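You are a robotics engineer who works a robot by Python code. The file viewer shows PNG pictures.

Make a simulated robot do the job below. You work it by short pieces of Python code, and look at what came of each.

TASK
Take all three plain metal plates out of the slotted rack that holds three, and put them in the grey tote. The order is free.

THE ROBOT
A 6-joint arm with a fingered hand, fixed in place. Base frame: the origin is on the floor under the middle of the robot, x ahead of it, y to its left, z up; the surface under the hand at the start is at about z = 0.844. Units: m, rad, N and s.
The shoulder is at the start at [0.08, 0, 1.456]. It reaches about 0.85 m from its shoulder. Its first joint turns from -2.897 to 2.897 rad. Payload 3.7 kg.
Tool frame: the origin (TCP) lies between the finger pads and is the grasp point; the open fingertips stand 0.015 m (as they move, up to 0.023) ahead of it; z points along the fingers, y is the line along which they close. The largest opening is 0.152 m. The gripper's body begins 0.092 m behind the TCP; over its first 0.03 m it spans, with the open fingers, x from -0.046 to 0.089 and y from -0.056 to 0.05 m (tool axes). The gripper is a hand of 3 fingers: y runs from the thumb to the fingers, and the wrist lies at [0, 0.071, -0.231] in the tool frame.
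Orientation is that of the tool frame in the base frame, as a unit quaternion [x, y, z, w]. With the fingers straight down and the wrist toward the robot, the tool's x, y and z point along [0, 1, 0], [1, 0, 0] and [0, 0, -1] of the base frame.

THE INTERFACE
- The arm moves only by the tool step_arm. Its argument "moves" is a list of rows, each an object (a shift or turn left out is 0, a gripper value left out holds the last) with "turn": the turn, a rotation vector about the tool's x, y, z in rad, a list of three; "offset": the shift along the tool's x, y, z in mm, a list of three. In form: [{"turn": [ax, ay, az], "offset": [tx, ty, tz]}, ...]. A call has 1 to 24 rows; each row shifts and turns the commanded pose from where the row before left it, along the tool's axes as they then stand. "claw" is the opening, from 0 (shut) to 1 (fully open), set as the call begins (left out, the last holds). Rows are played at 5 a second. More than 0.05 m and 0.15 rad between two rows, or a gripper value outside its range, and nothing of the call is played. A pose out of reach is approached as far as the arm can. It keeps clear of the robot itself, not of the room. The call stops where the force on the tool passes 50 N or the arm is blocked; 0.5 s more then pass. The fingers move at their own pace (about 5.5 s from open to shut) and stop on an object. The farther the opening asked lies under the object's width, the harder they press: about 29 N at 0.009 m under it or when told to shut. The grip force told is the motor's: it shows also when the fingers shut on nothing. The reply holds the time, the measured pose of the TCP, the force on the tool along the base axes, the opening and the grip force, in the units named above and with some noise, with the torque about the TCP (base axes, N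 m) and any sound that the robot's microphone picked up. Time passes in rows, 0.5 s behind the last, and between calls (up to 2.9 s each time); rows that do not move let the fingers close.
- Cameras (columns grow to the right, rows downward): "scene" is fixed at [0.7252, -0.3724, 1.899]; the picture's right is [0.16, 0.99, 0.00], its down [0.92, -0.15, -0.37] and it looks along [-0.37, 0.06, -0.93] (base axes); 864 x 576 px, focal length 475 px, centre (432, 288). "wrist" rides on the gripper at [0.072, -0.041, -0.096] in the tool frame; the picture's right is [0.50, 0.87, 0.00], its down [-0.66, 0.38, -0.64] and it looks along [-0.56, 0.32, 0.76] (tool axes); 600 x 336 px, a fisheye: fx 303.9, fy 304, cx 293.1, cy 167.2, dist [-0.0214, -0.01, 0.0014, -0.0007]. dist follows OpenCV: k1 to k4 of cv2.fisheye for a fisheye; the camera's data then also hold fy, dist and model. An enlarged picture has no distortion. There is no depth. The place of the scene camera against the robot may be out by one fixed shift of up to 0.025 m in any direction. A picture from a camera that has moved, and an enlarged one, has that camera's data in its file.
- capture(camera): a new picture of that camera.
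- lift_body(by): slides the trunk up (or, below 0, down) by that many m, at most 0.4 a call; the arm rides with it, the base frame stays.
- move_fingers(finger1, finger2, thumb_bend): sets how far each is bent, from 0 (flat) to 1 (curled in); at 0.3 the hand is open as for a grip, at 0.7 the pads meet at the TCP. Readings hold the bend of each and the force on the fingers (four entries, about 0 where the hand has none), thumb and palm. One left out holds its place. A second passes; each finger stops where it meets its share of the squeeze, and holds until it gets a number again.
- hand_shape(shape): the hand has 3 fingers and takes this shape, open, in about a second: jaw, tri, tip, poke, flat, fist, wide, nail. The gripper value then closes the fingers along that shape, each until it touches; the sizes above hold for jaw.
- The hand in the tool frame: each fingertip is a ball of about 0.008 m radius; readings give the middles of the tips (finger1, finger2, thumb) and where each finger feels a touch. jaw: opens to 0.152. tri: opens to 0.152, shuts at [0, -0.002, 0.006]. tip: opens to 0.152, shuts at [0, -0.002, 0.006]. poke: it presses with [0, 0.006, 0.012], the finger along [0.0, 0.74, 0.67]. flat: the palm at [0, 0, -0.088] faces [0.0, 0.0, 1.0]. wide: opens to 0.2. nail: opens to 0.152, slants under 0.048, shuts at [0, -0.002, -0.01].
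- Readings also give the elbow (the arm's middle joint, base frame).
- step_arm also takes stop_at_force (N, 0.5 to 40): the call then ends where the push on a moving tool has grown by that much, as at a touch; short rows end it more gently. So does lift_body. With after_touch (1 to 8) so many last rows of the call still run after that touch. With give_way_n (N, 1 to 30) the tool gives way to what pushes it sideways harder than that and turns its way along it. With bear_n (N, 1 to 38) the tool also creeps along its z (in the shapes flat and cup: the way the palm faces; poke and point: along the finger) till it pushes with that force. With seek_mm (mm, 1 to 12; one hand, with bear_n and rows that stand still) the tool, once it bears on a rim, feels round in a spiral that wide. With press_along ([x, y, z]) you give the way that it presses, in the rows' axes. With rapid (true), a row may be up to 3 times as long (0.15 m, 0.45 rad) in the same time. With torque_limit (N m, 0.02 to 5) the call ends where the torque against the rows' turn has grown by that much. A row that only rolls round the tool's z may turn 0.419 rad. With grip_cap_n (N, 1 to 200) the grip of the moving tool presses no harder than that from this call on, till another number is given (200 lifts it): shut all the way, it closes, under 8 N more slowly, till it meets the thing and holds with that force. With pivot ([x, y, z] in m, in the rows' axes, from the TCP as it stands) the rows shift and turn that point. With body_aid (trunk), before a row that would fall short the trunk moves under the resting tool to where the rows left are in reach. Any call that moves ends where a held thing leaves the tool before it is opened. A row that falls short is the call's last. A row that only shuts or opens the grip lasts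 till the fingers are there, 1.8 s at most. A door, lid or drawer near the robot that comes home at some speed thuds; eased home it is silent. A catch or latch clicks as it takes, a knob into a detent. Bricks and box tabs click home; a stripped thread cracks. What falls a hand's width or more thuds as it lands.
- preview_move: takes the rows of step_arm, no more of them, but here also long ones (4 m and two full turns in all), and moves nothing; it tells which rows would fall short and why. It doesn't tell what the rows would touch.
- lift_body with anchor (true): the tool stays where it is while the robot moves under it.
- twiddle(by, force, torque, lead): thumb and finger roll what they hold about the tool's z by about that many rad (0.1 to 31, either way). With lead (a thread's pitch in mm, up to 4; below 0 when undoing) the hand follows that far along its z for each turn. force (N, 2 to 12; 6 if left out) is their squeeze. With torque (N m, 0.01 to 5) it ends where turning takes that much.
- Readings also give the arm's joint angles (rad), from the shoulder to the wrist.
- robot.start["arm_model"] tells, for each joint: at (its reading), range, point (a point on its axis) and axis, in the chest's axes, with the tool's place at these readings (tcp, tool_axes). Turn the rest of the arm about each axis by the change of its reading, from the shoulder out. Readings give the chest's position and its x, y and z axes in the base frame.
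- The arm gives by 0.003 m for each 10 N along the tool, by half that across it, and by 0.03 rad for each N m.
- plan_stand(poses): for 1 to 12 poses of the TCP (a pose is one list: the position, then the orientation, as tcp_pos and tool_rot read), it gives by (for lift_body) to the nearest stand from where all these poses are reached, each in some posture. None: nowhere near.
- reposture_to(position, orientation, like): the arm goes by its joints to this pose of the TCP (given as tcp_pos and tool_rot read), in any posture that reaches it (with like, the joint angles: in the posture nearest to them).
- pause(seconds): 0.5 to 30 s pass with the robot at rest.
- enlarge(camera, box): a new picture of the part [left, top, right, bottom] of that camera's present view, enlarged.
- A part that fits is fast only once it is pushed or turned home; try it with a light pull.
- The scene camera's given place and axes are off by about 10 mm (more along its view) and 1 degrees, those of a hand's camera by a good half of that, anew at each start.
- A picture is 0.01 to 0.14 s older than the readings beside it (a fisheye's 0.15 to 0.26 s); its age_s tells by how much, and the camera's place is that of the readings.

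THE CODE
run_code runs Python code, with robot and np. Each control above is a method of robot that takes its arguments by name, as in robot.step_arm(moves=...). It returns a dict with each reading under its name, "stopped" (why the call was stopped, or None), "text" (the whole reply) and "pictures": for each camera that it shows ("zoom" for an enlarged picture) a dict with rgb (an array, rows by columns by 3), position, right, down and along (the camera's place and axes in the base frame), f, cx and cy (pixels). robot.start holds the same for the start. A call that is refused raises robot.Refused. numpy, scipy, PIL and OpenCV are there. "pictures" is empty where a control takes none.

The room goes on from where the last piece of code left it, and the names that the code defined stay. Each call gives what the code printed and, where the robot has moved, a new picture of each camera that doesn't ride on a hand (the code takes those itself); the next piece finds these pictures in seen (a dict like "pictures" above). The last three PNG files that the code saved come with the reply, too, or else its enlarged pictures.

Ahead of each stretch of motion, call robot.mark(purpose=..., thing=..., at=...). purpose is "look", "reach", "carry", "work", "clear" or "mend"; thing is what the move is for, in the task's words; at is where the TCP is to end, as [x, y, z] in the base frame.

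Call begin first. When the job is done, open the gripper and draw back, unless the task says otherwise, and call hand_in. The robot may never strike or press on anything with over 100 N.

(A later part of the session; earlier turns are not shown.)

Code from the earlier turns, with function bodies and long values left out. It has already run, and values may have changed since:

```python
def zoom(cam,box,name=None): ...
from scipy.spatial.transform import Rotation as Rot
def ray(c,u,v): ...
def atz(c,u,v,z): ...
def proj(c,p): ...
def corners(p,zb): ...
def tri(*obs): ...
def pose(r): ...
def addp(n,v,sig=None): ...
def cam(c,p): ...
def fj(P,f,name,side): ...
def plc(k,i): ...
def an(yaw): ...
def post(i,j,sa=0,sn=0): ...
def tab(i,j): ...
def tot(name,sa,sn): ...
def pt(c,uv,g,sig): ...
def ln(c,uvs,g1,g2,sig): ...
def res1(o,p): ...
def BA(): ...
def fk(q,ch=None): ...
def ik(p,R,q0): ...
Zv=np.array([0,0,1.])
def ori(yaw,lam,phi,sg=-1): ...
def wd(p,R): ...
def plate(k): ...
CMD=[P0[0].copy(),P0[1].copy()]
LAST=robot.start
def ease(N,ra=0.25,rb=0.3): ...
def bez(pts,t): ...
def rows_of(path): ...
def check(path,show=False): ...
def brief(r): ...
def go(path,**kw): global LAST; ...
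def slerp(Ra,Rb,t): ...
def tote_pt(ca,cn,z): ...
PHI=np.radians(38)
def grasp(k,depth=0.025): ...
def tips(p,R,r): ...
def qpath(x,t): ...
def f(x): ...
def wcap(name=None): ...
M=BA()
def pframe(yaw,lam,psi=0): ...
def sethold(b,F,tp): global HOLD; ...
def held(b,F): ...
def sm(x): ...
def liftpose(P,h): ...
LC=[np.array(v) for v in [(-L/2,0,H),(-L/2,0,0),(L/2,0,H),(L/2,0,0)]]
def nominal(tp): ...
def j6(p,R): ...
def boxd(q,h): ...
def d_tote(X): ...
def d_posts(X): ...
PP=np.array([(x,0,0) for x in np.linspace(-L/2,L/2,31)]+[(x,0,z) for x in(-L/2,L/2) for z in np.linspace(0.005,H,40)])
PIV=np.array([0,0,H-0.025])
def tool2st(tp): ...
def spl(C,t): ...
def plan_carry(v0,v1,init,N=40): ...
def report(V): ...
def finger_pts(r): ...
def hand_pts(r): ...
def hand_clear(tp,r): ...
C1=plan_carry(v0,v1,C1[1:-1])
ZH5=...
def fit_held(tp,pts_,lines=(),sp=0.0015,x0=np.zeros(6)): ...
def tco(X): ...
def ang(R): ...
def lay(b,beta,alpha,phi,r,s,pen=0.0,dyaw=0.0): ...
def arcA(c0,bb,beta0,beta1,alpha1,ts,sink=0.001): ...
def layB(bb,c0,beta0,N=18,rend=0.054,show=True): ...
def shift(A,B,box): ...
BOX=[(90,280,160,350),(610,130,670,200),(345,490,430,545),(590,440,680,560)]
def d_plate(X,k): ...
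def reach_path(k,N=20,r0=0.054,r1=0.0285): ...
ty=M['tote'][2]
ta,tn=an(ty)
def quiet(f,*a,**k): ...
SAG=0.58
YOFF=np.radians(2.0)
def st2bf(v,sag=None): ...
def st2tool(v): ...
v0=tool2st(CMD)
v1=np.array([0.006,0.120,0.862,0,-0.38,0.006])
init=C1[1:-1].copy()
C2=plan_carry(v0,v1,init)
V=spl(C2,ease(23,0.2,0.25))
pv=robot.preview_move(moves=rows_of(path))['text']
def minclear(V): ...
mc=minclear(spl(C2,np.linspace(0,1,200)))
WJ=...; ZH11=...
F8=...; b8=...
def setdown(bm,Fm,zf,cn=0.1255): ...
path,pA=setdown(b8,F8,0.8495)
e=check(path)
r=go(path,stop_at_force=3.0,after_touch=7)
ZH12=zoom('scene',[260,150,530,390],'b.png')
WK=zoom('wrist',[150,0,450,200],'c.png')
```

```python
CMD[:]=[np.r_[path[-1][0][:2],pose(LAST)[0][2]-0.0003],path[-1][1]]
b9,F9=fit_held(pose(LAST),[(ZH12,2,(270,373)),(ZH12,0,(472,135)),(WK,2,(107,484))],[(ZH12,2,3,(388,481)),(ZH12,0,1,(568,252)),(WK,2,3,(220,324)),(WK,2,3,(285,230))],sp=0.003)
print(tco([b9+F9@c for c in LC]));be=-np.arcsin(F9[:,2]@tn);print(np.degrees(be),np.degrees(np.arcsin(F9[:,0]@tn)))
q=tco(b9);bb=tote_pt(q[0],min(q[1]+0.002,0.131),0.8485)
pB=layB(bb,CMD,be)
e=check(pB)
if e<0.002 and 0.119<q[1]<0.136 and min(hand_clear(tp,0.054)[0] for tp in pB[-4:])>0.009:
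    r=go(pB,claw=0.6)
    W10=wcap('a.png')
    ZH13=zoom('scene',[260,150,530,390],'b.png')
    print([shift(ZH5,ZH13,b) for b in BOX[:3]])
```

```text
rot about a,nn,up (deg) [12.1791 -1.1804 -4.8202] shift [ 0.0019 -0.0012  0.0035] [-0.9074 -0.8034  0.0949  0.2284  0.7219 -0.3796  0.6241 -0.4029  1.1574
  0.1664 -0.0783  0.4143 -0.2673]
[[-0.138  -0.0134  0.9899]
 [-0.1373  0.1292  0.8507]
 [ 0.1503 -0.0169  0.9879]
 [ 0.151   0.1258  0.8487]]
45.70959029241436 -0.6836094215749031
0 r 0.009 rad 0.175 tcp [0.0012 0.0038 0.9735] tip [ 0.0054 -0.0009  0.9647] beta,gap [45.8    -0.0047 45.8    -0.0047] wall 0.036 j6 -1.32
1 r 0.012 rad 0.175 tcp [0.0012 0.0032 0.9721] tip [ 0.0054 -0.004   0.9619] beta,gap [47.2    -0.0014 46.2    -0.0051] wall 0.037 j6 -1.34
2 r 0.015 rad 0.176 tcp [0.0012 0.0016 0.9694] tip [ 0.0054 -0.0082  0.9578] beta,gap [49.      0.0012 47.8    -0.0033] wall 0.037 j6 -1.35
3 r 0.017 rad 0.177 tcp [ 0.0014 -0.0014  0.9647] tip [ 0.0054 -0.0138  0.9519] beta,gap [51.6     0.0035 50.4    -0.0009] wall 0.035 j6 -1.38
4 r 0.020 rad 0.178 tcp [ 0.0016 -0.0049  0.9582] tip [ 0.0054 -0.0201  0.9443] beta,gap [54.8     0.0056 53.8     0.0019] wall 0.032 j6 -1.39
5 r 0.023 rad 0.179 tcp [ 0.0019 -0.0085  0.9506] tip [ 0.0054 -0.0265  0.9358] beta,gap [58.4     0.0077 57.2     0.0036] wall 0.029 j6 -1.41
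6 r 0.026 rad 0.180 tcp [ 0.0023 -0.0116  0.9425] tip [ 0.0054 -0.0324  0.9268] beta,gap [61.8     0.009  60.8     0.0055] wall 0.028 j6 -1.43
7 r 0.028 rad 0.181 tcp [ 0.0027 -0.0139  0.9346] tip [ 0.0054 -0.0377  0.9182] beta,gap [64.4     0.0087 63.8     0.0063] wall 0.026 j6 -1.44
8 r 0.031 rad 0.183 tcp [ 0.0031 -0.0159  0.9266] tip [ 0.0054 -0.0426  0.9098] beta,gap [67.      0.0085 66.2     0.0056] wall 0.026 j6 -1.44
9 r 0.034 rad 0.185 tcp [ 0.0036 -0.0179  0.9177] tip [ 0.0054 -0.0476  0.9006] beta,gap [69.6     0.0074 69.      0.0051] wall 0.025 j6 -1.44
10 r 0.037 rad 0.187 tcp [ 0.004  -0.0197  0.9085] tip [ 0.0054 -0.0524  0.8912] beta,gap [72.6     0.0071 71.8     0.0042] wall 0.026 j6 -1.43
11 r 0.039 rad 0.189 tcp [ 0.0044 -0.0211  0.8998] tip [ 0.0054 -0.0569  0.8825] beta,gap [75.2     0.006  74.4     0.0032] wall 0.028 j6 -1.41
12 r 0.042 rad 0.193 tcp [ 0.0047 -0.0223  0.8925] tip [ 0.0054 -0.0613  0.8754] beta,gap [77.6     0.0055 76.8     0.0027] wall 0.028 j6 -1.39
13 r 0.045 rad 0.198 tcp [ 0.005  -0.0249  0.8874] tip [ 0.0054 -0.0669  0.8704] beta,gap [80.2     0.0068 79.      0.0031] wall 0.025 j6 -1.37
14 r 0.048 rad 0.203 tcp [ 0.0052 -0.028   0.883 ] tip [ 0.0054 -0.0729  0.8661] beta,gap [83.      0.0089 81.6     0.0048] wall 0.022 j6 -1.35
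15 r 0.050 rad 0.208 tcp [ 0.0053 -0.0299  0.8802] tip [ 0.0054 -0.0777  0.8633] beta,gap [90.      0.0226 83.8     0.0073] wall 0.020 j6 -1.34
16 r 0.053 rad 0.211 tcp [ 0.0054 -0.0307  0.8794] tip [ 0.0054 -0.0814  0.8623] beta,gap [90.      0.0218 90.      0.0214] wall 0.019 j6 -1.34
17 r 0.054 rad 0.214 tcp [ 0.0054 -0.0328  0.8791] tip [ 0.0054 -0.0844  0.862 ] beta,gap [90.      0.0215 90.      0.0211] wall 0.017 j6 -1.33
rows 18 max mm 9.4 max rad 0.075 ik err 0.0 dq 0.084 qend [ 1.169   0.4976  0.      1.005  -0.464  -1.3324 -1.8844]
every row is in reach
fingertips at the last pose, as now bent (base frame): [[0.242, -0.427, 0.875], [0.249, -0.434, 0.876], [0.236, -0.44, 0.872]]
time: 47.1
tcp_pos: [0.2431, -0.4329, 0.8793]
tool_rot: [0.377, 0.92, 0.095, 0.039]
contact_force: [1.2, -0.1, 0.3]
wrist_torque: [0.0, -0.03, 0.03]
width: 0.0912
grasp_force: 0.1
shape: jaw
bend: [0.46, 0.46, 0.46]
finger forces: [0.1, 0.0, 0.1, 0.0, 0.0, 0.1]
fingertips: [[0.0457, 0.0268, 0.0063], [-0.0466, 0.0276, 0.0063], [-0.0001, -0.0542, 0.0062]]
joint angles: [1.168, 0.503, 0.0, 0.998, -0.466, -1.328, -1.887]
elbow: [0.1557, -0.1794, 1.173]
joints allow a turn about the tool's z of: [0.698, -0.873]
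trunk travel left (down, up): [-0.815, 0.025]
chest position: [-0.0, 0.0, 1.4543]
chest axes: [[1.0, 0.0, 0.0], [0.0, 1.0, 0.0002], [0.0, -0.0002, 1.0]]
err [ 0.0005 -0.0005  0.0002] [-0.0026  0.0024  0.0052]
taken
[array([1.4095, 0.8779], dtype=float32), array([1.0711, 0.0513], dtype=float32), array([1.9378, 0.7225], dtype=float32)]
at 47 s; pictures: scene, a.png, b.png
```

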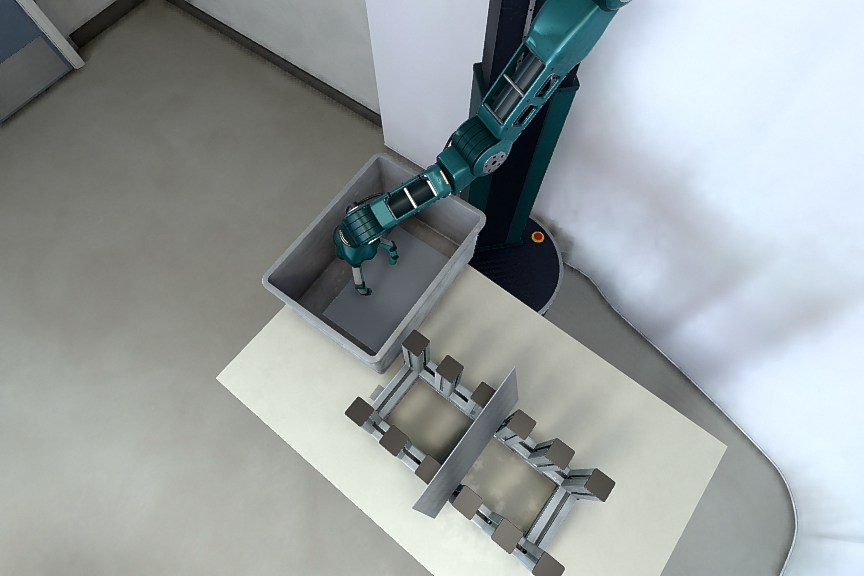

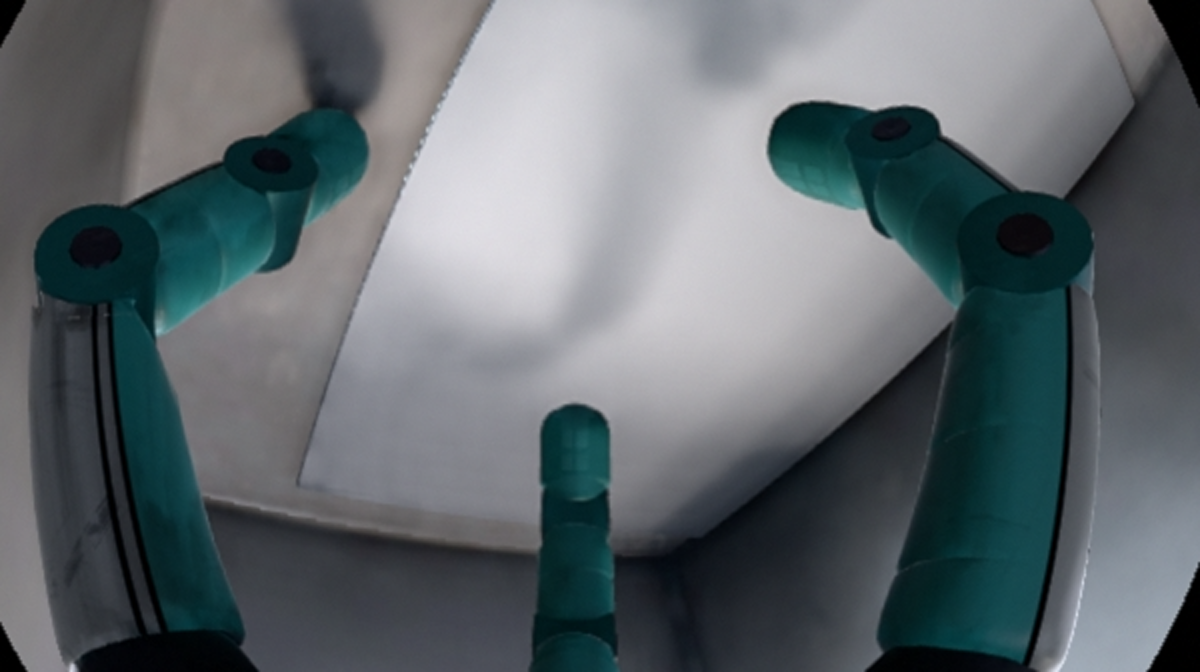

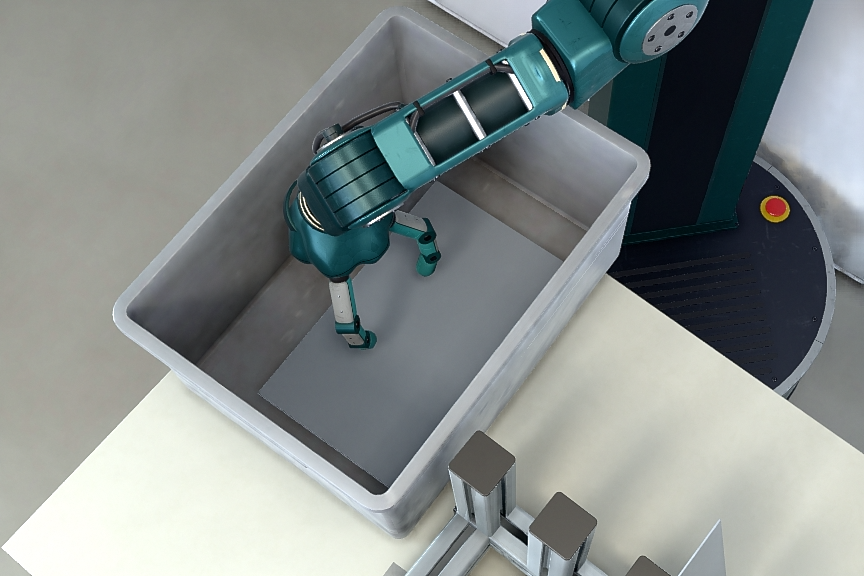

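```python
def grasp(k,depth=0.024):
    P=plate(k);R=ori(P['yaw'],P['lam'],PHI,1)
    return P['top']-P['up']*depth-R[:,2]*0.007+R[:,1]*0.003+P['a']*0.001,R
path,g=reach_path(3,N=24);e=check(path)
cl=min(d_plate(p+hand_pts(0.0285)@R.T,3).min()-0.01 for p,R in path);print(cl)
if e<0.002 and cl>0.005:
    robot.mark(purpose='reach',thing='third plain metal plate',at=g.tolist())
    r=go(path,claw=0.26)
    if not r['stopped'] and np.linalg.norm(r['contact_force'])<2.5 and max(r['finger forces'])<1 and np.linalg.norm(pose(r)[0]-g)<0.004:
        r=go([tuple(CMD)],claw=0.0)
W11=wcap('a.png')
ZH14=zoom('scene',[380,340,580,540],'b.png')
print([proj(cam(ZH14,M),plc(3,i)(M)) for i in range(4)])
```

```text
0 [ 0.0054 -0.032   0.8846] tote 0.018 post 0.168 plates [np.float64(0.376)] j6 -1.36 off -0.4341
1 [ 0.0058 -0.0296  0.9005] tote 0.021 post 0.167 plates [np.float64(0.37)] j6 -1.42 off -0.4279
2 [ 0.0074 -0.0249  0.925 ] tote 0.027 post 0.164 plates [np.float64(0.362)] j6 -1.50 off -0.4176
3 [ 0.011  -0.0175  0.955 ] tote 0.036 post 0.158 plates [np.float64(0.353)] j6 -1.57 off -0.4033
4 [ 0.017  -0.0072  0.9868] tote 0.048 post 0.149 plates [np.float64(0.342)] j6 -1.62 off -0.3855
5 [0.0251 0.006  1.0175] tote 0.065 post 0.138 plates [np.float64(0.328)] j6 -1.65 off -0.3652
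6 [0.0352 0.0222 1.046 ] tote 0.080 post 0.124 plates [np.float64(0.313)] j6 -1.66 off -0.3424
7 [0.0468 0.0419 1.0716] tote 0.068 post 0.112 plates [np.float64(0.29)] j6 -1.67 off -0.3168
8 [0.0594 0.0652 1.0934] tote 0.061 post 0.095 plates [np.float64(0.265)] j6 -1.69 off -0.2885
9 [0.0725 0.0916 1.1108] tote 0.063 post 0.078 plates [np.float64(0.239)] j6 -1.74 off -0.2581
10 [0.0857 0.1204 1.1241] tote 0.071 post 0.067 plates [np.float64(0.211)] j6 -1.79 off -0.2265
11 [0.0988 0.1506 1.1338] tote 0.083 post 0.067 plates [np.float64(0.183)] j6 -1.83 off -0.1943
12 [0.1118 0.1816 1.1406] tote 0.093 post 0.072 plates [np.float64(0.155)] j6 -1.85 off -0.1620
13 [0.1247 0.2131 1.1454] tote 0.104 post 0.078 plates [np.float64(0.127)] j6 -1.87 off -0.1298
14 [0.1375 0.2447 1.1485] tote 0.120 post 0.080 plates [np.float64(0.1)] j6 -1.87 off -0.0977
15 [0.1501 0.276  1.1496] tote 0.139 post 0.081 plates [np.float64(0.075)] j6 -1.86 off -0.0665
16 [0.1624 0.3058 1.1478] tote 0.156 post 0.079 plates [np.float64(0.054)] j6 -1.84 off -0.0375
17 [0.1744 0.3321 1.1406] tote 0.169 post 0.073 plates [np.float64(0.037)] j6 -1.80 off -0.0130
18 [0.1847 0.3486 1.1227] tote 0.168 post 0.058 plates [np.float64(0.02)] j6 -1.74 off -0.0008
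19 [0.191  0.3542 1.1013] tote 0.160 post 0.041 plates [np.float64(0.007)] j6 -1.67 off 0.0000
20 [0.1957 0.3582 1.0838] tote 0.154 post 0.029 plates [np.float64(0.006)] j6 -1.61 off -0.0000
21 [0.199  0.3611 1.0709] tote 0.151 post 0.022 plates [np.float64(0.006)] j6 -1.57 off -0.0000
22 [0.2011 0.3629 1.063 ] tote 0.149 post 0.015 plates [np.float64(0.006)] j6 -1.54 off -0.0000
23 [0.2018 0.3635 1.0604] tote 0.149 post 0.013 plates [np.float64(0.006)] j6 -1.53 off 0.0000
rows 24 max mm 34.3 max rad 0.121 ik err 0.0 dq 0.179 qend [ 0.3192  0.7915  0.      0.9626 -0.7118 -1.5331 -0.7994]
every row is in reach
fingertips at the last pose, as now bent (base frame): [[0.664, -0.242, 1.034], [0.704, -0.305, 1.09], [0.626, -0.327, 1.043]]
0.006449999999989927
time: 52.4
tcp_pos: [0.6615, -0.2876, 1.0613]
tool_rot: [0.411, 0.844, -0.03, 0.343]
contact_force: [0.3, 0.1, 0.1]
wrist_torque: [0.0, 0.01, -0.01]
width: 0.0401
grasp_force: 0.1
shape: jaw
bend: [0.6, 0.6, 0.59]
finger forces: [0.0, 0.0, 0.0, 0.0, 0.0, 0.1]
fingertips: [[0.0241, 0.0134, 0.0058], [-0.0243, 0.0137, 0.0058], [-0.0002, -0.0277, 0.006]]
joint angles: [0.318, 0.791, 0.0, 0.969, -0.717, -1.532, -0.799]
elbow: [0.3349, -0.0821, 1.2391]
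joints allow a turn about the tool's z of: [4.014, -1.92]
trunk travel left (down, up): [-0.815, 0.025]
chest position: [0.0001, 0.0001, 1.4543]
chest axes: [[1.0, 0.0, 0.0], [0.0, 1.0, 0.0], [0.0, 0.0, 1.0]]
err [0.0001 0.0024 0.0009] [-0.0059 -0.0026  0.0029]
time: 55.1
tcp_pos: [0.6617, -0.2897, 1.0596]
tool_rot: [0.412, 0.844, -0.03, 0.341]
contact_force: [0.3, -0.7, -0.8]
mean force: [0.19, -0.16, -0.07]
wrist_torque: [0.0, 0.01, 0.0]
width: 0.0024
grasp_force: 28.9
shape: jaw
bend: [0.71, 0.71, 0.69]
finger forces: [0.1, 0.0, 0.0, 0.0, 26.7, 0.0]
fingertips: [[0.0052, 0.0031, 0.0057], [-0.0049, 0.0027, 0.0046], [0.001, -0.0091, 0.0054]]
touch: [-, -, [0.0003, -0.004, 0.0053]]
joint angles: [0.318, 0.789, 0.0, 0.967, -0.717, -1.532, -0.799]
elbow: [0.3349, -0.0821, 1.2391]
joints allow a turn about the tool's z of: [4.014, -1.92]
trunk travel left (down, up): [-0.815, 0.025]
chest position: [0.0012, -0.0011, 1.4554]
chest axes: [[1.0, -0.0001, -0.0008], [0.0001, 1.0, 0.0005], [0.0008, -0.0005, 1.0]]
err [ 0.0003  0.0003 -0.0008] [-0.0035  0.0007  0.0011]
taken
[array([533.4648,  76.5806]), array([542.1737, 172.3553]), array([237.38  , 485.3036]), array([301.3058, 514.7546])]
at 55 s; pictures: scene, a.png, b.png
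```

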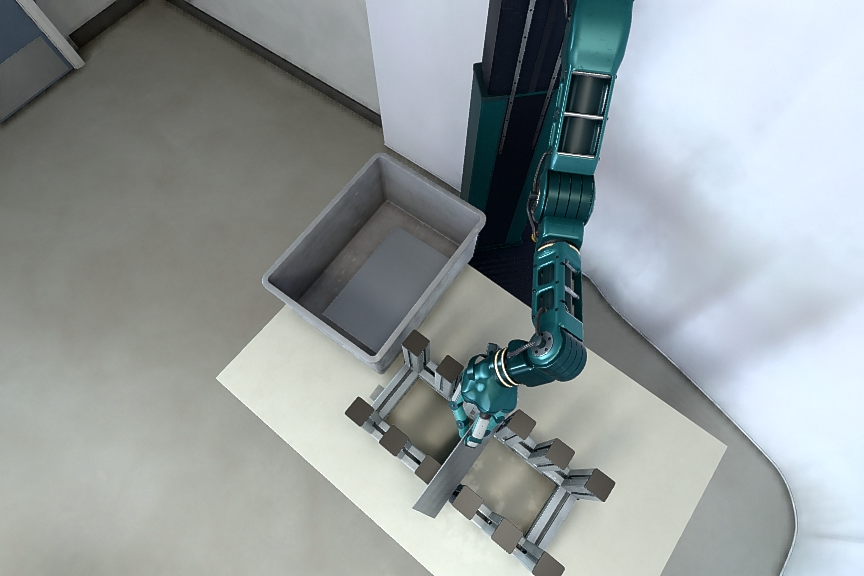

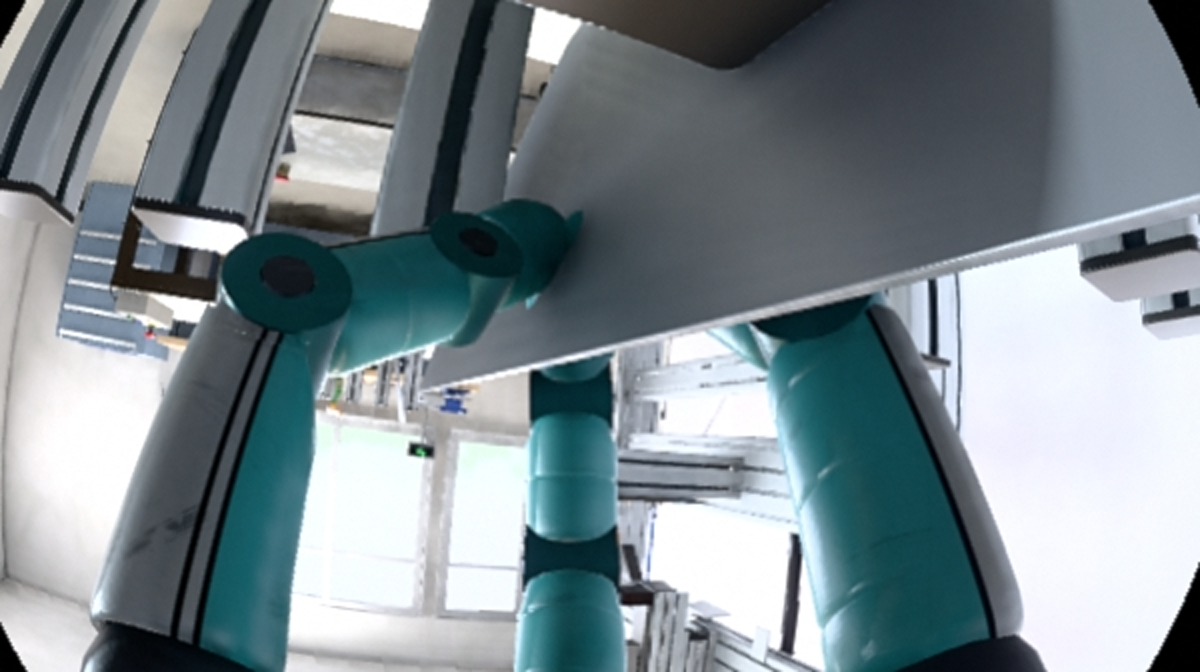

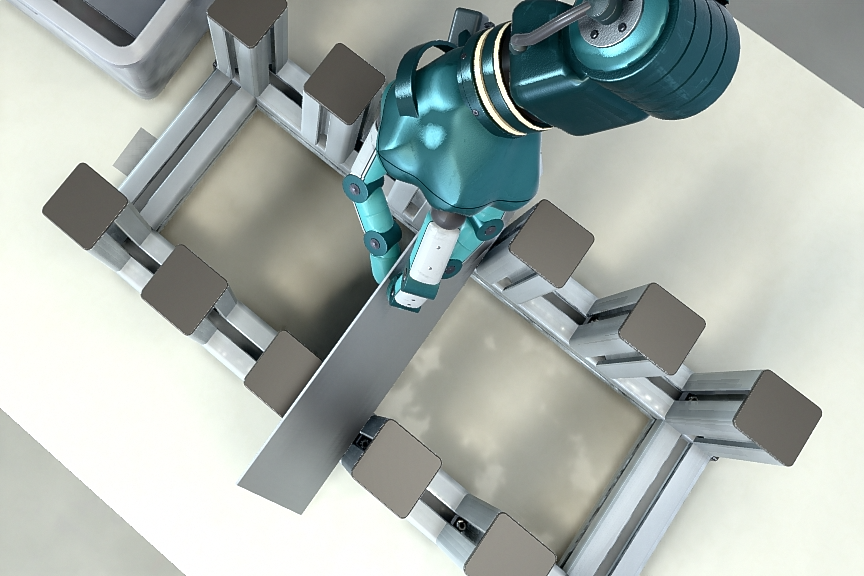

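```python
P=plate(3);sethold(P['b'],pframe(P['yaw'],P['lam']),CMD)
path=[liftpose(P,0.176*t) for t in ease(10,0.4,0.3)]
e=check(path)
robot.mark(purpose='carry',thing='third plain metal plate, to the grey tote',at=tote_pt(0.007,-0.033,0.881).tolist())
if e<0.002: r=go(path)
W12=wcap('a.png')
ZH15=zoom('scene',[370,350,570,540],'b.png')
bn,Fn=nominal(pose(LAST));print([proj(cam(ZH15,M),bn+Fn@c) for c in LC])
```

```text
rows 10 max mm 24.1 max rad 0.031 ik err 0.0 dq 0.051 qend [ 0.2625  1.0388  0.      1.1166 -0.898  -1.8697 -1.1391]
every row is in reach
fingertips at the last pose, as now bent (base frame): [[0.669, -0.28, 1.233], [0.674, -0.286, 1.239], [0.663, -0.291, 1.235]]
time: 58.2
tcp_pos: [0.666, -0.2831, 1.2383]
tool_rot: [0.392, 0.859, -0.092, 0.315]
contact_force: [0.9, -0.7, -6.5]
wrist_torque: [0.0, 0.01, 0.01]
width: 0.0024
grasp_force: 28.7
shape: jaw
bend: [0.71, 0.71, 0.69]
finger forces: [0.0, 0.0, 0.1, 0.1, 26.9, 0.1]
fingertips: [[0.0052, 0.0031, 0.0057], [-0.0049, 0.0027, 0.0046], [0.001, -0.0091, 0.0054]]
touch: [-, -, [-0.0005, -0.0036, 0.0046]]
joint angles: [0.262, 1.033, 0.0, 1.131, -0.899, -1.873, -1.148]
elbow: [0.3812, -0.0776, 1.3112]
joints allow a turn about the tool's z of: [0.175, -1.745]
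trunk travel left (down, up): [-0.815, 0.025]
chest position: [0.0017, -0.0011, 1.4554]
chest axes: [[1.0, 0.0, -0.0011], [0.0, 1.0, 0.0005], [0.0011, -0.0005, 1.0]]
err [-0.0013  0.0015 -0.0019] [-0.0011  0.0002  0.0036]
taken
[array([653.2314, -23.1567]), array([604.5038,  83.9102]), array([266.4033, 521.5525]), array([303.4582, 512.1034])]
at 58 s; pictures: scene, a.png, b.png
```

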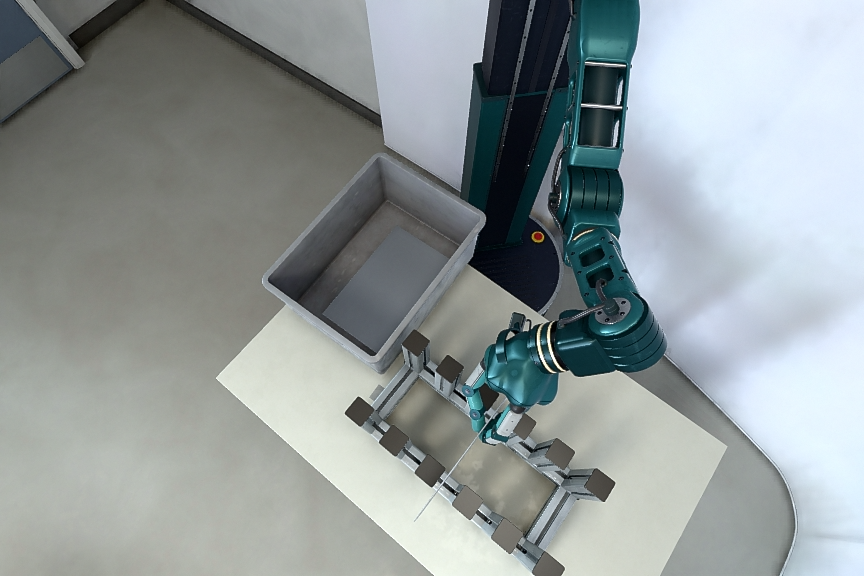

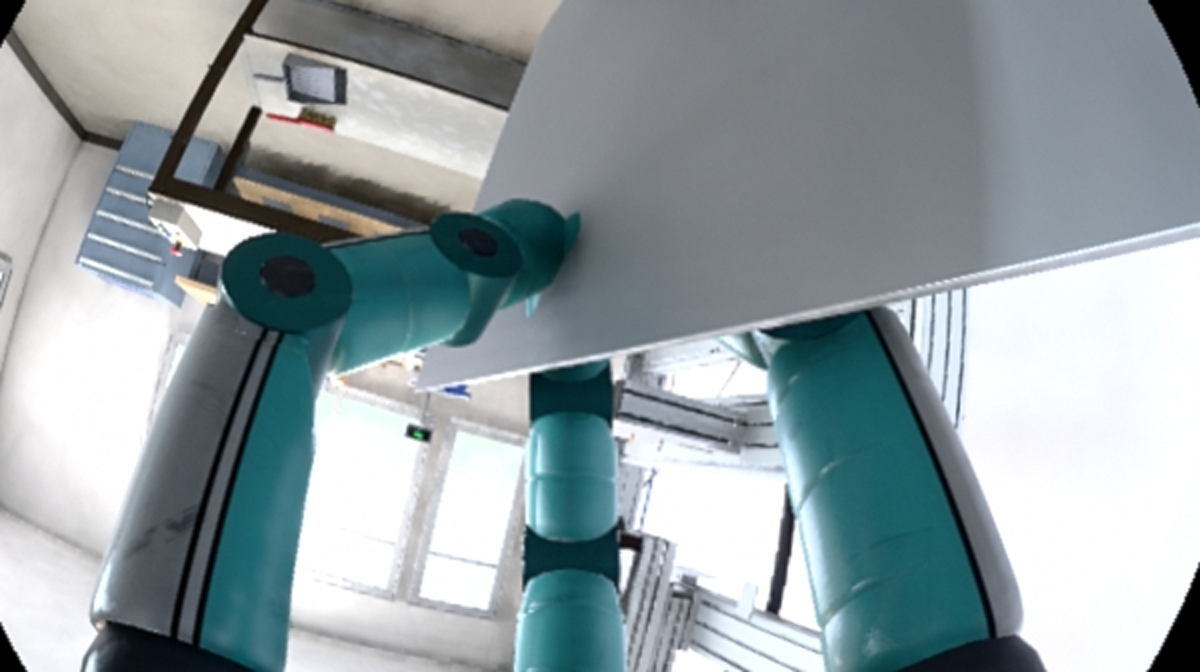

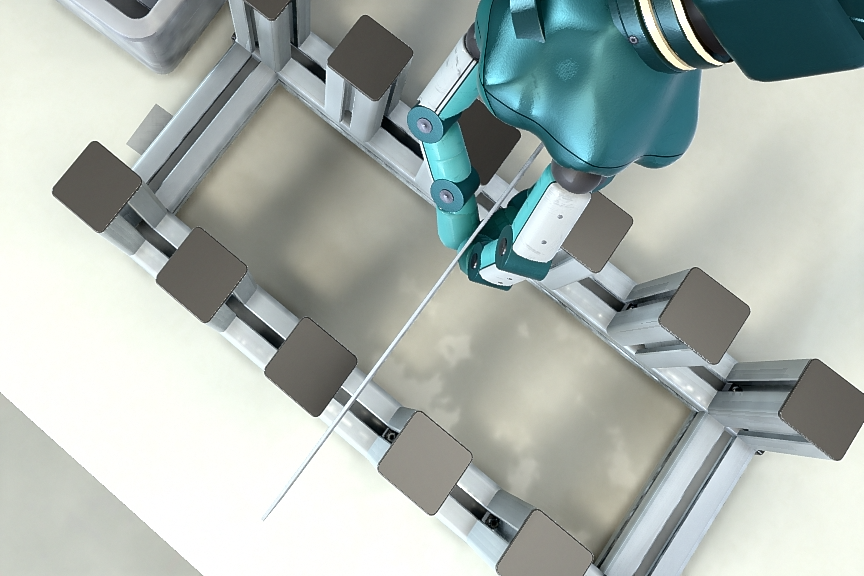

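```python
b10,F10=fit_held(pose(LAST),[(ZH15,2,(263,519)),(W12,2,(415/2,390/2)),(W12,3,(543/2,28/2))],[(ZH15,0,2,(541,147))],sp=0.002)
cs=tco([b10+F10@c for c in LC]);print(cs);print(np.degrees(np.arcsin(F10[:,2]@tn)),np.degrees(np.arcsin(F10[:,0]@tn)),np.degrees(ang(pose(LAST)[1])))
SAG=0.55;YOFF=np.radians(3.0)
v0=tool2st(CMD);v1=np.array([0.007,0.121,0.863,0,-0.43,0.012])
init=C2[1:-1].copy();init[0,1]+=0.06;init[1,1]+=0.02
C3=plan_carry(v0,v1,init);C3[1:3,2]+=0.002
V=spl(C3,ease(24,0.2,0.25));report(V)
path=[st2tool(v) for v in V]
e=check(path)
pv=robot.preview_move(moves=rows_of(path))['text']
mc=minclear(spl(C3,np.linspace(0,1,200)));print(mc)
if cs[:,2].min()>1.053 and e<0.002 and 'would fall short' not in pv and min(min(hand_clear(tp,0.008)) for tp in path)>0.012 and mc[0]>0.01 and mc[1]>0.014:
    r=go(path)
    ZH16=zoom('scene',[320,190,500,370],'b.png')
    WL=zoom('wrist',[150,0,450,200],'c.png');WL['pose']=pose(LAST)
```

```text
rot about a,nn,up (deg) [-4.1558 -0.0515 -1.4838] shift [0.0001 0.     0.0008] [-0.5757 -0.3871  1.5448  0.1423 -0.0928  0.2082  0.0682  0.0139  0.3766
  0.0019]
[[0.0597 0.3785 1.2573]
 [0.0599 0.3818 1.058 ]
 [0.3474 0.3588 1.2573]
 [0.3476 0.3621 1.0581]]
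-0.9459996404503893 -3.9191773485865062 [-2.4315 -5.1045 38.04  ]
[ 0.2032  0.3726  1.0595 -0.0912 -0.0873  0.0006] tote 0.226 post 0.020 j6 -1.876 tcp_n 0.367
[ 0.1944  0.3583  1.0598 -0.0721 -0.0792  0.0025] tote 0.212 post 0.019 j6 -1.893 tcp_n 0.353
[ 0.1812  0.3359  1.06   -0.048  -0.0666  0.0054] tote 0.190 post 0.019 j6 -1.912 tcp_n 0.332
[ 0.1649  0.3081  1.06   -0.0257 -0.0507  0.0089] tote 0.162 post 0.025 j6 -1.929 tcp_n 0.306
[ 0.1475  0.2783  1.0597 -0.0091 -0.0335  0.0128] tote 0.134 post 0.019 j6 -1.943 tcp_n 0.278
[ 0.1299  0.2491  1.0593  0.0019 -0.0166  0.0168] tote 0.105 post 0.019 j6 -1.954 tcp_n 0.250
[ 0.1122  0.2215  1.0589  0.0098 -0.0006  0.0208] tote 0.078 post 0.022 j6 -1.962 tcp_n 0.224
[0.0943 0.1958 1.0582 0.0162 0.0136 0.0248] tote 0.054 post 0.018 j6 -1.970 tcp_n 0.200
[0.077  0.1728 1.0567 0.0212 0.0239 0.0284] tote 0.035 post 0.017 j6 -1.977 tcp_n 0.178
[0.0609 0.153  1.0535 0.0246 0.028  0.0313] tote 0.024 post 0.020 j6 -1.982 tcp_n 0.158
[0.0468 0.1369 1.0478 0.0262 0.0237 0.0332] tote 0.019 post 0.030 j6 -1.986 tcp_n 0.142
[0.0352 0.1252 1.0389 0.0259 0.0088 0.0337] tote 0.019 post 0.039 j6 -1.985 tcp_n 0.129
[ 0.0265  0.1178  1.0264  0.0238 -0.0173  0.0327] tote 0.018 post 0.047 j6 -1.977 tcp_n 0.119
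[ 0.0204  0.1141  1.011   0.0203 -0.0523  0.0305] tote 0.021 post 0.051 j6 -1.958 tcp_n 0.111
[ 0.0162  0.113   0.9935  0.0162 -0.0932  0.0274] tote 0.022 post 0.052 j6 -1.929 tcp_n 0.106
[ 0.0134  0.1135  0.9747  0.0121 -0.1372  0.024 ] tote 0.022 post 0.052 j6 -1.888 tcp_n 0.102
[ 0.0116  0.1146  0.9553  0.0085 -0.1813  0.0206] tote 0.020 post 0.052 j6 -1.838 tcp_n 0.099
[ 0.0102  0.1157  0.9359  0.0059 -0.2244  0.0174] tote 0.019 post 0.051 j6 -1.783 tcp_n 0.095
[ 0.0092  0.1168  0.9168  0.0041 -0.2685  0.0148] tote 0.018 post 0.050 j6 -1.723 tcp_n 0.092
[ 0.0084  0.1179  0.8992  0.0027 -0.3136  0.013 ] tote 0.016 post 0.049 j6 -1.667 tcp_n 0.089
[ 0.0078  0.119   0.8841  0.0017 -0.3573  0.0121] tote 0.015 post 0.048 j6 -1.617 tcp_n 0.085
[ 0.0074  0.12    0.8726  0.0008 -0.3949  0.0119] tote 0.013 post 0.047 j6 -1.580 tcp_n 0.083
[ 0.0071  0.1207  0.8654  0.0002 -0.4208  0.0119] tote 0.012 post 0.047 j6 -1.556 tcp_n 0.081
[ 0.007  0.121  0.863  0.    -0.43   0.012] tote 0.012 post 0.047 j6 -1.548 tcp_n 0.080
rows 24 max mm 33.5 max rad 0.045 ik err 0.0 dq 0.161 qend [ 1.1257  0.0492  0.      2.1117 -0.1253 -1.5484 -1.6283]
every row is in reach
fingertips at the last pose, as now bent (base frame): [[0.322, -0.345, 1.034], [0.326, -0.352, 1.04], [0.317, -0.357, 1.032]]
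(np.float64(0.011995887252833279), np.float64(0.01652818918142613))
time: 63.8
tcp_pos: [0.3176, -0.3514, 1.04]
tool_rot: [0.394, 0.837, 0.07, 0.374]
contact_force: [0.1, 0.7, -6.3]
wrist_torque: [-0.04, 0.07, -0.01]
width: 0.0024
grasp_force: 29.5
shape: jaw
bend: [0.71, 0.71, 0.69]
finger forces: [0.1, 37.0, 0.1, 0.0, 30.4, 0.1]
fingertips: [[0.0052, 0.0031, 0.0057], [-0.0049, 0.0027, 0.0046], [0.001, -0.0091, 0.0054]]
touch: [-, [-0.003, 0.0009, 0.0036], [-0.0003, -0.0036, 0.0059]]
joint angles: [1.127, 0.051, 0.0, 2.112, -0.127, -1.543, -1.632]
elbow: [0.1021, -0.0448, 1.1133]
joints allow a turn about the tool's z of: [0.698, -1.047]
trunk travel left (down, up): [-0.815, 0.025]
chest position: [0.0009, -0.0013, 1.4554]
chest axes: [[1.0, 0.0, -0.0005], [0.0, 1.0, 0.0006], [0.0005, -0.0006, 1.0]]
err [-0.0018 -0.0017  0.0004] [-0.0051  0.0029  0.0015]
at 64 s; pictures: scene, b.png, c.png
```

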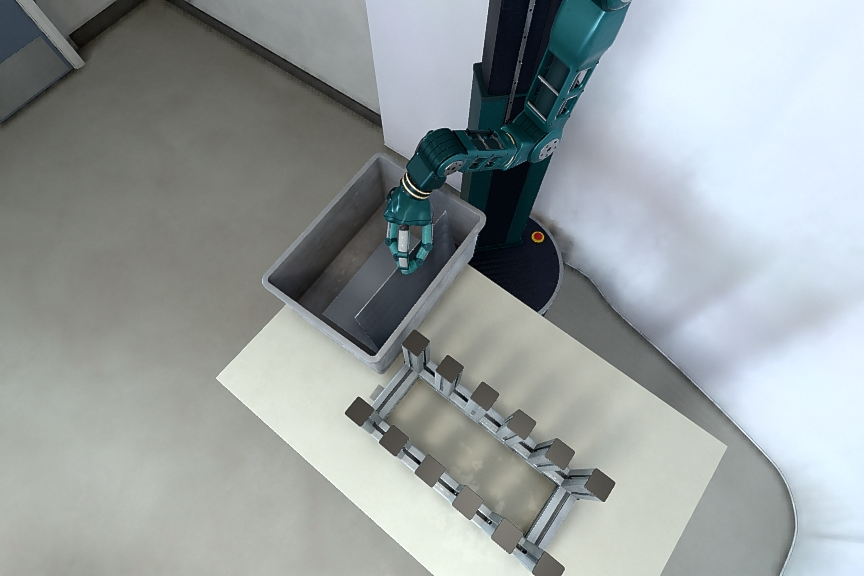

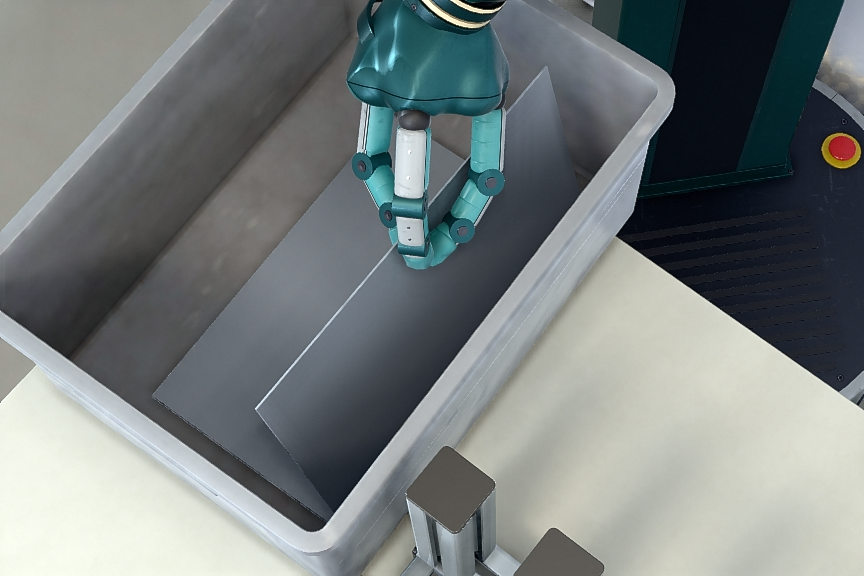

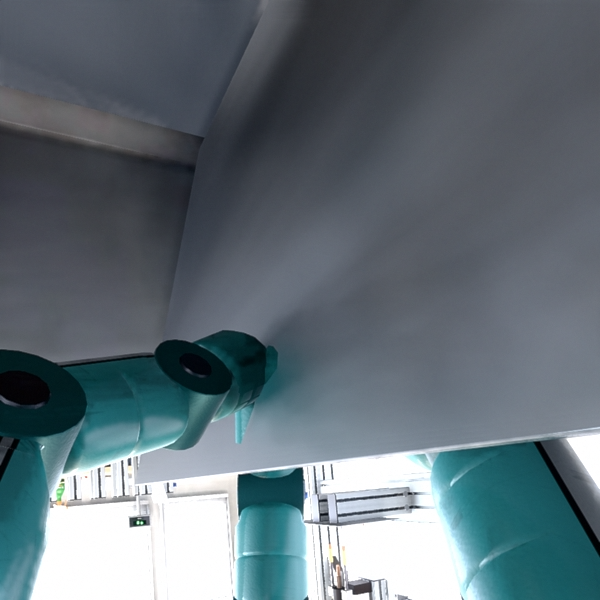

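```python
b11,F11=fit_held(pose(LAST),[(ZH16,2,(255,409)),(ZH16,0,(546,66)),(WL,2,(135,484))],[(ZH16,2,3,(330,508)),(ZH16,0,1,(579,191)),(WL,2,3,(195,167)),(WL,2,3,(166,338)),(WL,1,3,(267,2)),(WL,0,2,(535,440))],sp=0.002)
print(tco([b11+F11@c for c in LC]));print(np.degrees(np.arcsin(F11[:,2]@tn)),np.degrees(np.arcsin(F11[:,0]@tn)),np.degrees(ang(pose(LAST)[1])),tco(pose(LAST)[0]))
q=tco(b11)
path,pA=setdown(b11,F11,0.850)
e=check(path)
if e<0.002 and 0.108<q[1]<0.128 and 0.856<q[2]<0.87:
    r=go(path,stop_at_force=3.0,after_touch=7)
    CMD[:]=[np.r_[path[-1][0][:2],pose(LAST)[0][2]-0.0003],path[-1][1]];print(tco(CMD[0]),tco(pA[-1][0]))
    ZH17=zoom('scene',[260,150,530,390],'b.png')
    WM=zoom('wrist',[150,0,450,200],'c.png');WM['pose']=pose(LAST)
```

```text
rot about a,nn,up (deg) [-11.6128   0.057   -4.6901] shift [ 0.0011 -0.0002 -0.0006] [ 0.0126 -0.0296  0.1354 -0.3109  1.6054  0.0315  0.5624 -0.1082 -0.2967
  0.7315 -0.9037  0.2516  2.5719  1.0768 -0.0243]
[[-0.1379  0.0763  1.0588]
 [-0.1395  0.1201  0.8644]
 [ 0.1503  0.0682  1.0545]
 [ 0.1487  0.112   0.8601]]
-12.70429689255376 -1.6189874605012944 [  3.1167 -24.3087  38.7625] [0.0015 0.0775 1.04  ]
drop 0.0145908181023372 tilt [3.1462 1.4571 0.5588] 0.0
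hand clear 0.031653394318567674
rows 15 max mm 16.6 max rad 0.043 ik err 0.0 dq 0.061 qend [ 1.4247  0.1302  0.      1.7284  0.1675 -1.3184 -1.8693]
every row is in reach
fingertips at the last pose, as now bent (base frame): [[0.27, -0.399, 0.971], [0.274, -0.407, 0.976], [0.265, -0.41, 0.967]]
time: 68.3
tcp_pos: [0.2652, -0.4044, 0.9808]
tool_rot: [0.4, 0.813, 0.14, 0.399]
contact_force: [-0.3, -1.0, 1.0]
wrist_torque: [0.28, -0.29, -0.09]
width: 0.0023
grasp_force: 29.0
shape: jaw
bend: [0.71, 0.72, 0.69]
finger forces: [0.0, 0.1, 0.1, 0.0, 35.0, 0.0]
fingertips: [[0.0052, 0.0031, 0.0057], [-0.0037, 0.0031, 0.005], [0.0001, -0.0099, 0.0055]]
touch: [-, -, [-0.001, -0.0063, 0.0054]]
joint angles: [1.426, 0.138, 0.0, 1.738, 0.171, -1.335, -1.866]
elbow: [0.0903, -0.0808, 1.1202]
joints allow a turn about the tool's z of: [1.222, -0.873]
a touch in row 7; it went on from row 9
trunk travel left (down, up): [-0.815, 0.025]
chest position: [-0.001, -0.0004, 1.454]
chest axes: [[1.0, -0.0001, 0.0003], [0.0001, 1.0, 0.0002], [-0.0003, -0.0002, 1.0]]
err [-0.0016 -0.0009  0.006 ] [ 0.0003 -0.004  -0.0017]
[0.0022 0.0048 0.9805] [0.0022 0.0048 0.9818]
at 68 s; pictures: scene, b.png, c.png
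```

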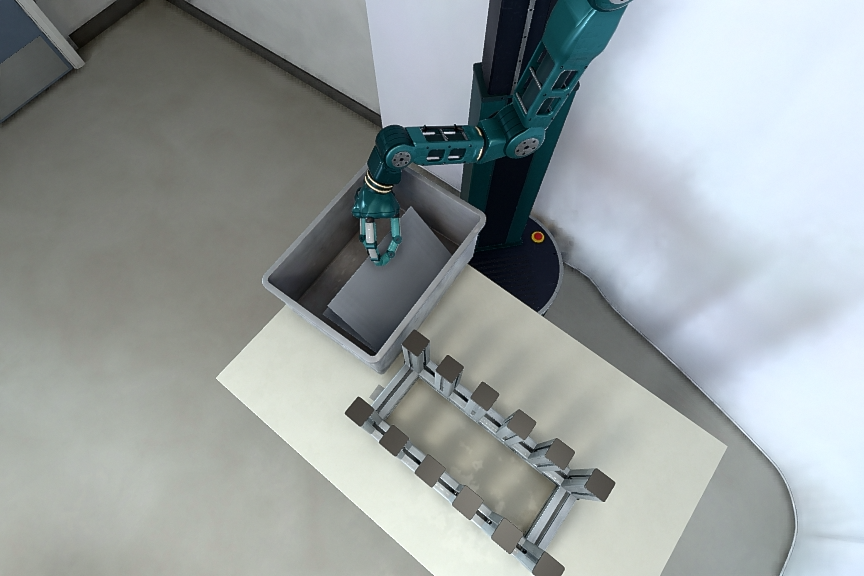

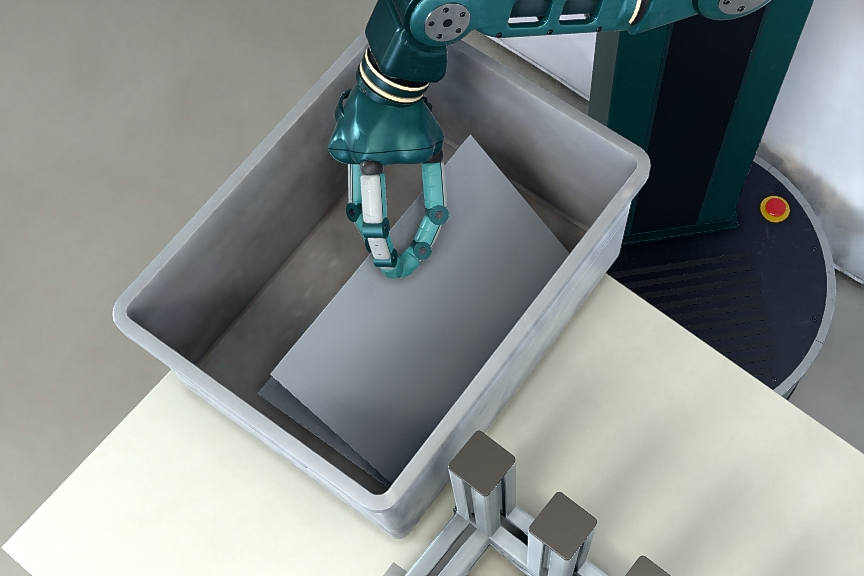

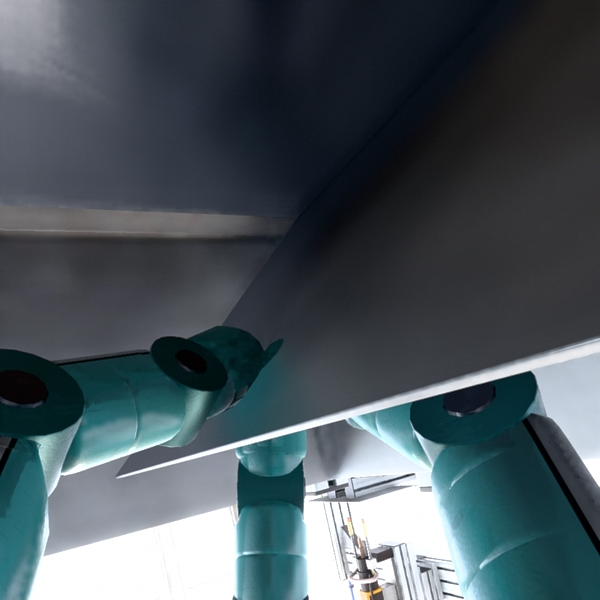

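```python
b12,F12=fit_held(pose(LAST),[(ZH17,2,(270,375)),(ZH17,0,(470,135)),(WM,2,(116,477))],[(ZH17,2,3,(388,482)),(ZH17,0,1,(568,252)),(WM,2,3,(224,324)),(WM,2,3,(296,218))],sp=0.003)
print(tco([b12+F12@c for c in LC]));be=-np.arcsin(F12[:,2]@tn);print(np.degrees(be),np.degrees(np.arcsin(F12[:,0]@tn)))
q=tco(b12);bb=tote_pt(q[0],min(q[1]+0.002,0.131),0.8495)
pB=layB(bb,CMD,be,show=False)
e=check(pB)
if e<0.002 and 0.119<q[1]<0.136 and min(hand_clear(tp,0.054)[0] for tp in pB[-4:])>0.009:
    r=go(pB,claw=0.6)
    W13=wcap('a.png')
    ZH18=zoom('scene',[260,150,530,390],'b.png')
    WN=zoom('wrist',[130,190,210,260],'c.png')
    print([shift(ZH5,ZH18,b) for b in BOX[:3]])
```

```text
rot about a,nn,up (deg) [11.9428 -0.7814 -4.7188] shift [ 0.0027 -0.0015  0.0004] [-1.5907 -0.7987  0.3973 -0.2965  1.0837 -0.4002  0.9034 -0.5109  0.1321
  0.3499 -0.3963  0.7878 -0.5355]
[[-0.1361 -0.0138  0.993 ]
 [-0.1371  0.1275  0.8524]
 [ 0.1522 -0.0157  0.989 ]
 [ 0.1512  0.1256  0.8485]]
45.15581991222718 -0.37453466394840634
rows 18 max mm 9.7 max rad 0.074 ik err 0.0 dq 0.085 qend [ 1.1701  0.5023  0.      1.0007 -0.4638 -1.3323 -1.8856]
every row is in reach
fingertips at the last pose, as now bent (base frame): [[0.242, -0.428, 0.876], [0.248, -0.435, 0.876], [0.236, -0.441, 0.872]]
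time: 72.2
tcp_pos: [0.243, -0.4357, 0.8801]
tool_rot: [0.379, 0.919, 0.096, 0.04]
contact_force: [0.0, -1.0, 0.3]
wrist_torque: [0.0, -0.03, -0.01]
width: 0.0909
grasp_force: 0.1
shape: jaw
bend: [0.46, 0.46, 0.46]
finger forces: [0.0, 0.0, 0.0, 0.1, 0.0, 0.0]
fingertips: [[0.0473, 0.0269, 0.0065], [-0.0462, 0.027, 0.0067], [-0.0001, -0.0541, 0.0054]]
joint angles: [1.171, 0.508, 0.0, 0.991, -0.463, -1.326, -1.883]
elbow: [0.1568, -0.1775, 1.172]
joints allow a turn about the tool's z of: [0.698, -0.873]
trunk travel left (down, up): [-0.815, 0.025]
chest position: [-0.0006, -0.0003, 1.4539]
chest axes: [[1.0, 0.0, 0.0], [0.0, 1.0, 0.0002], [0.0, -0.0002, 1.0]]
err [ 0.0004 -0.0019  0.    ] [-0.0012  0.0001  0.0007]
taken
[array([1.5028, 0.8693], dtype=float32), array([1.1746, 0.0965], dtype=float32), array([2.1389, 0.9206], dtype=float32)]
at 72 s; pictures: scene, a.png, b.png, c.png
```

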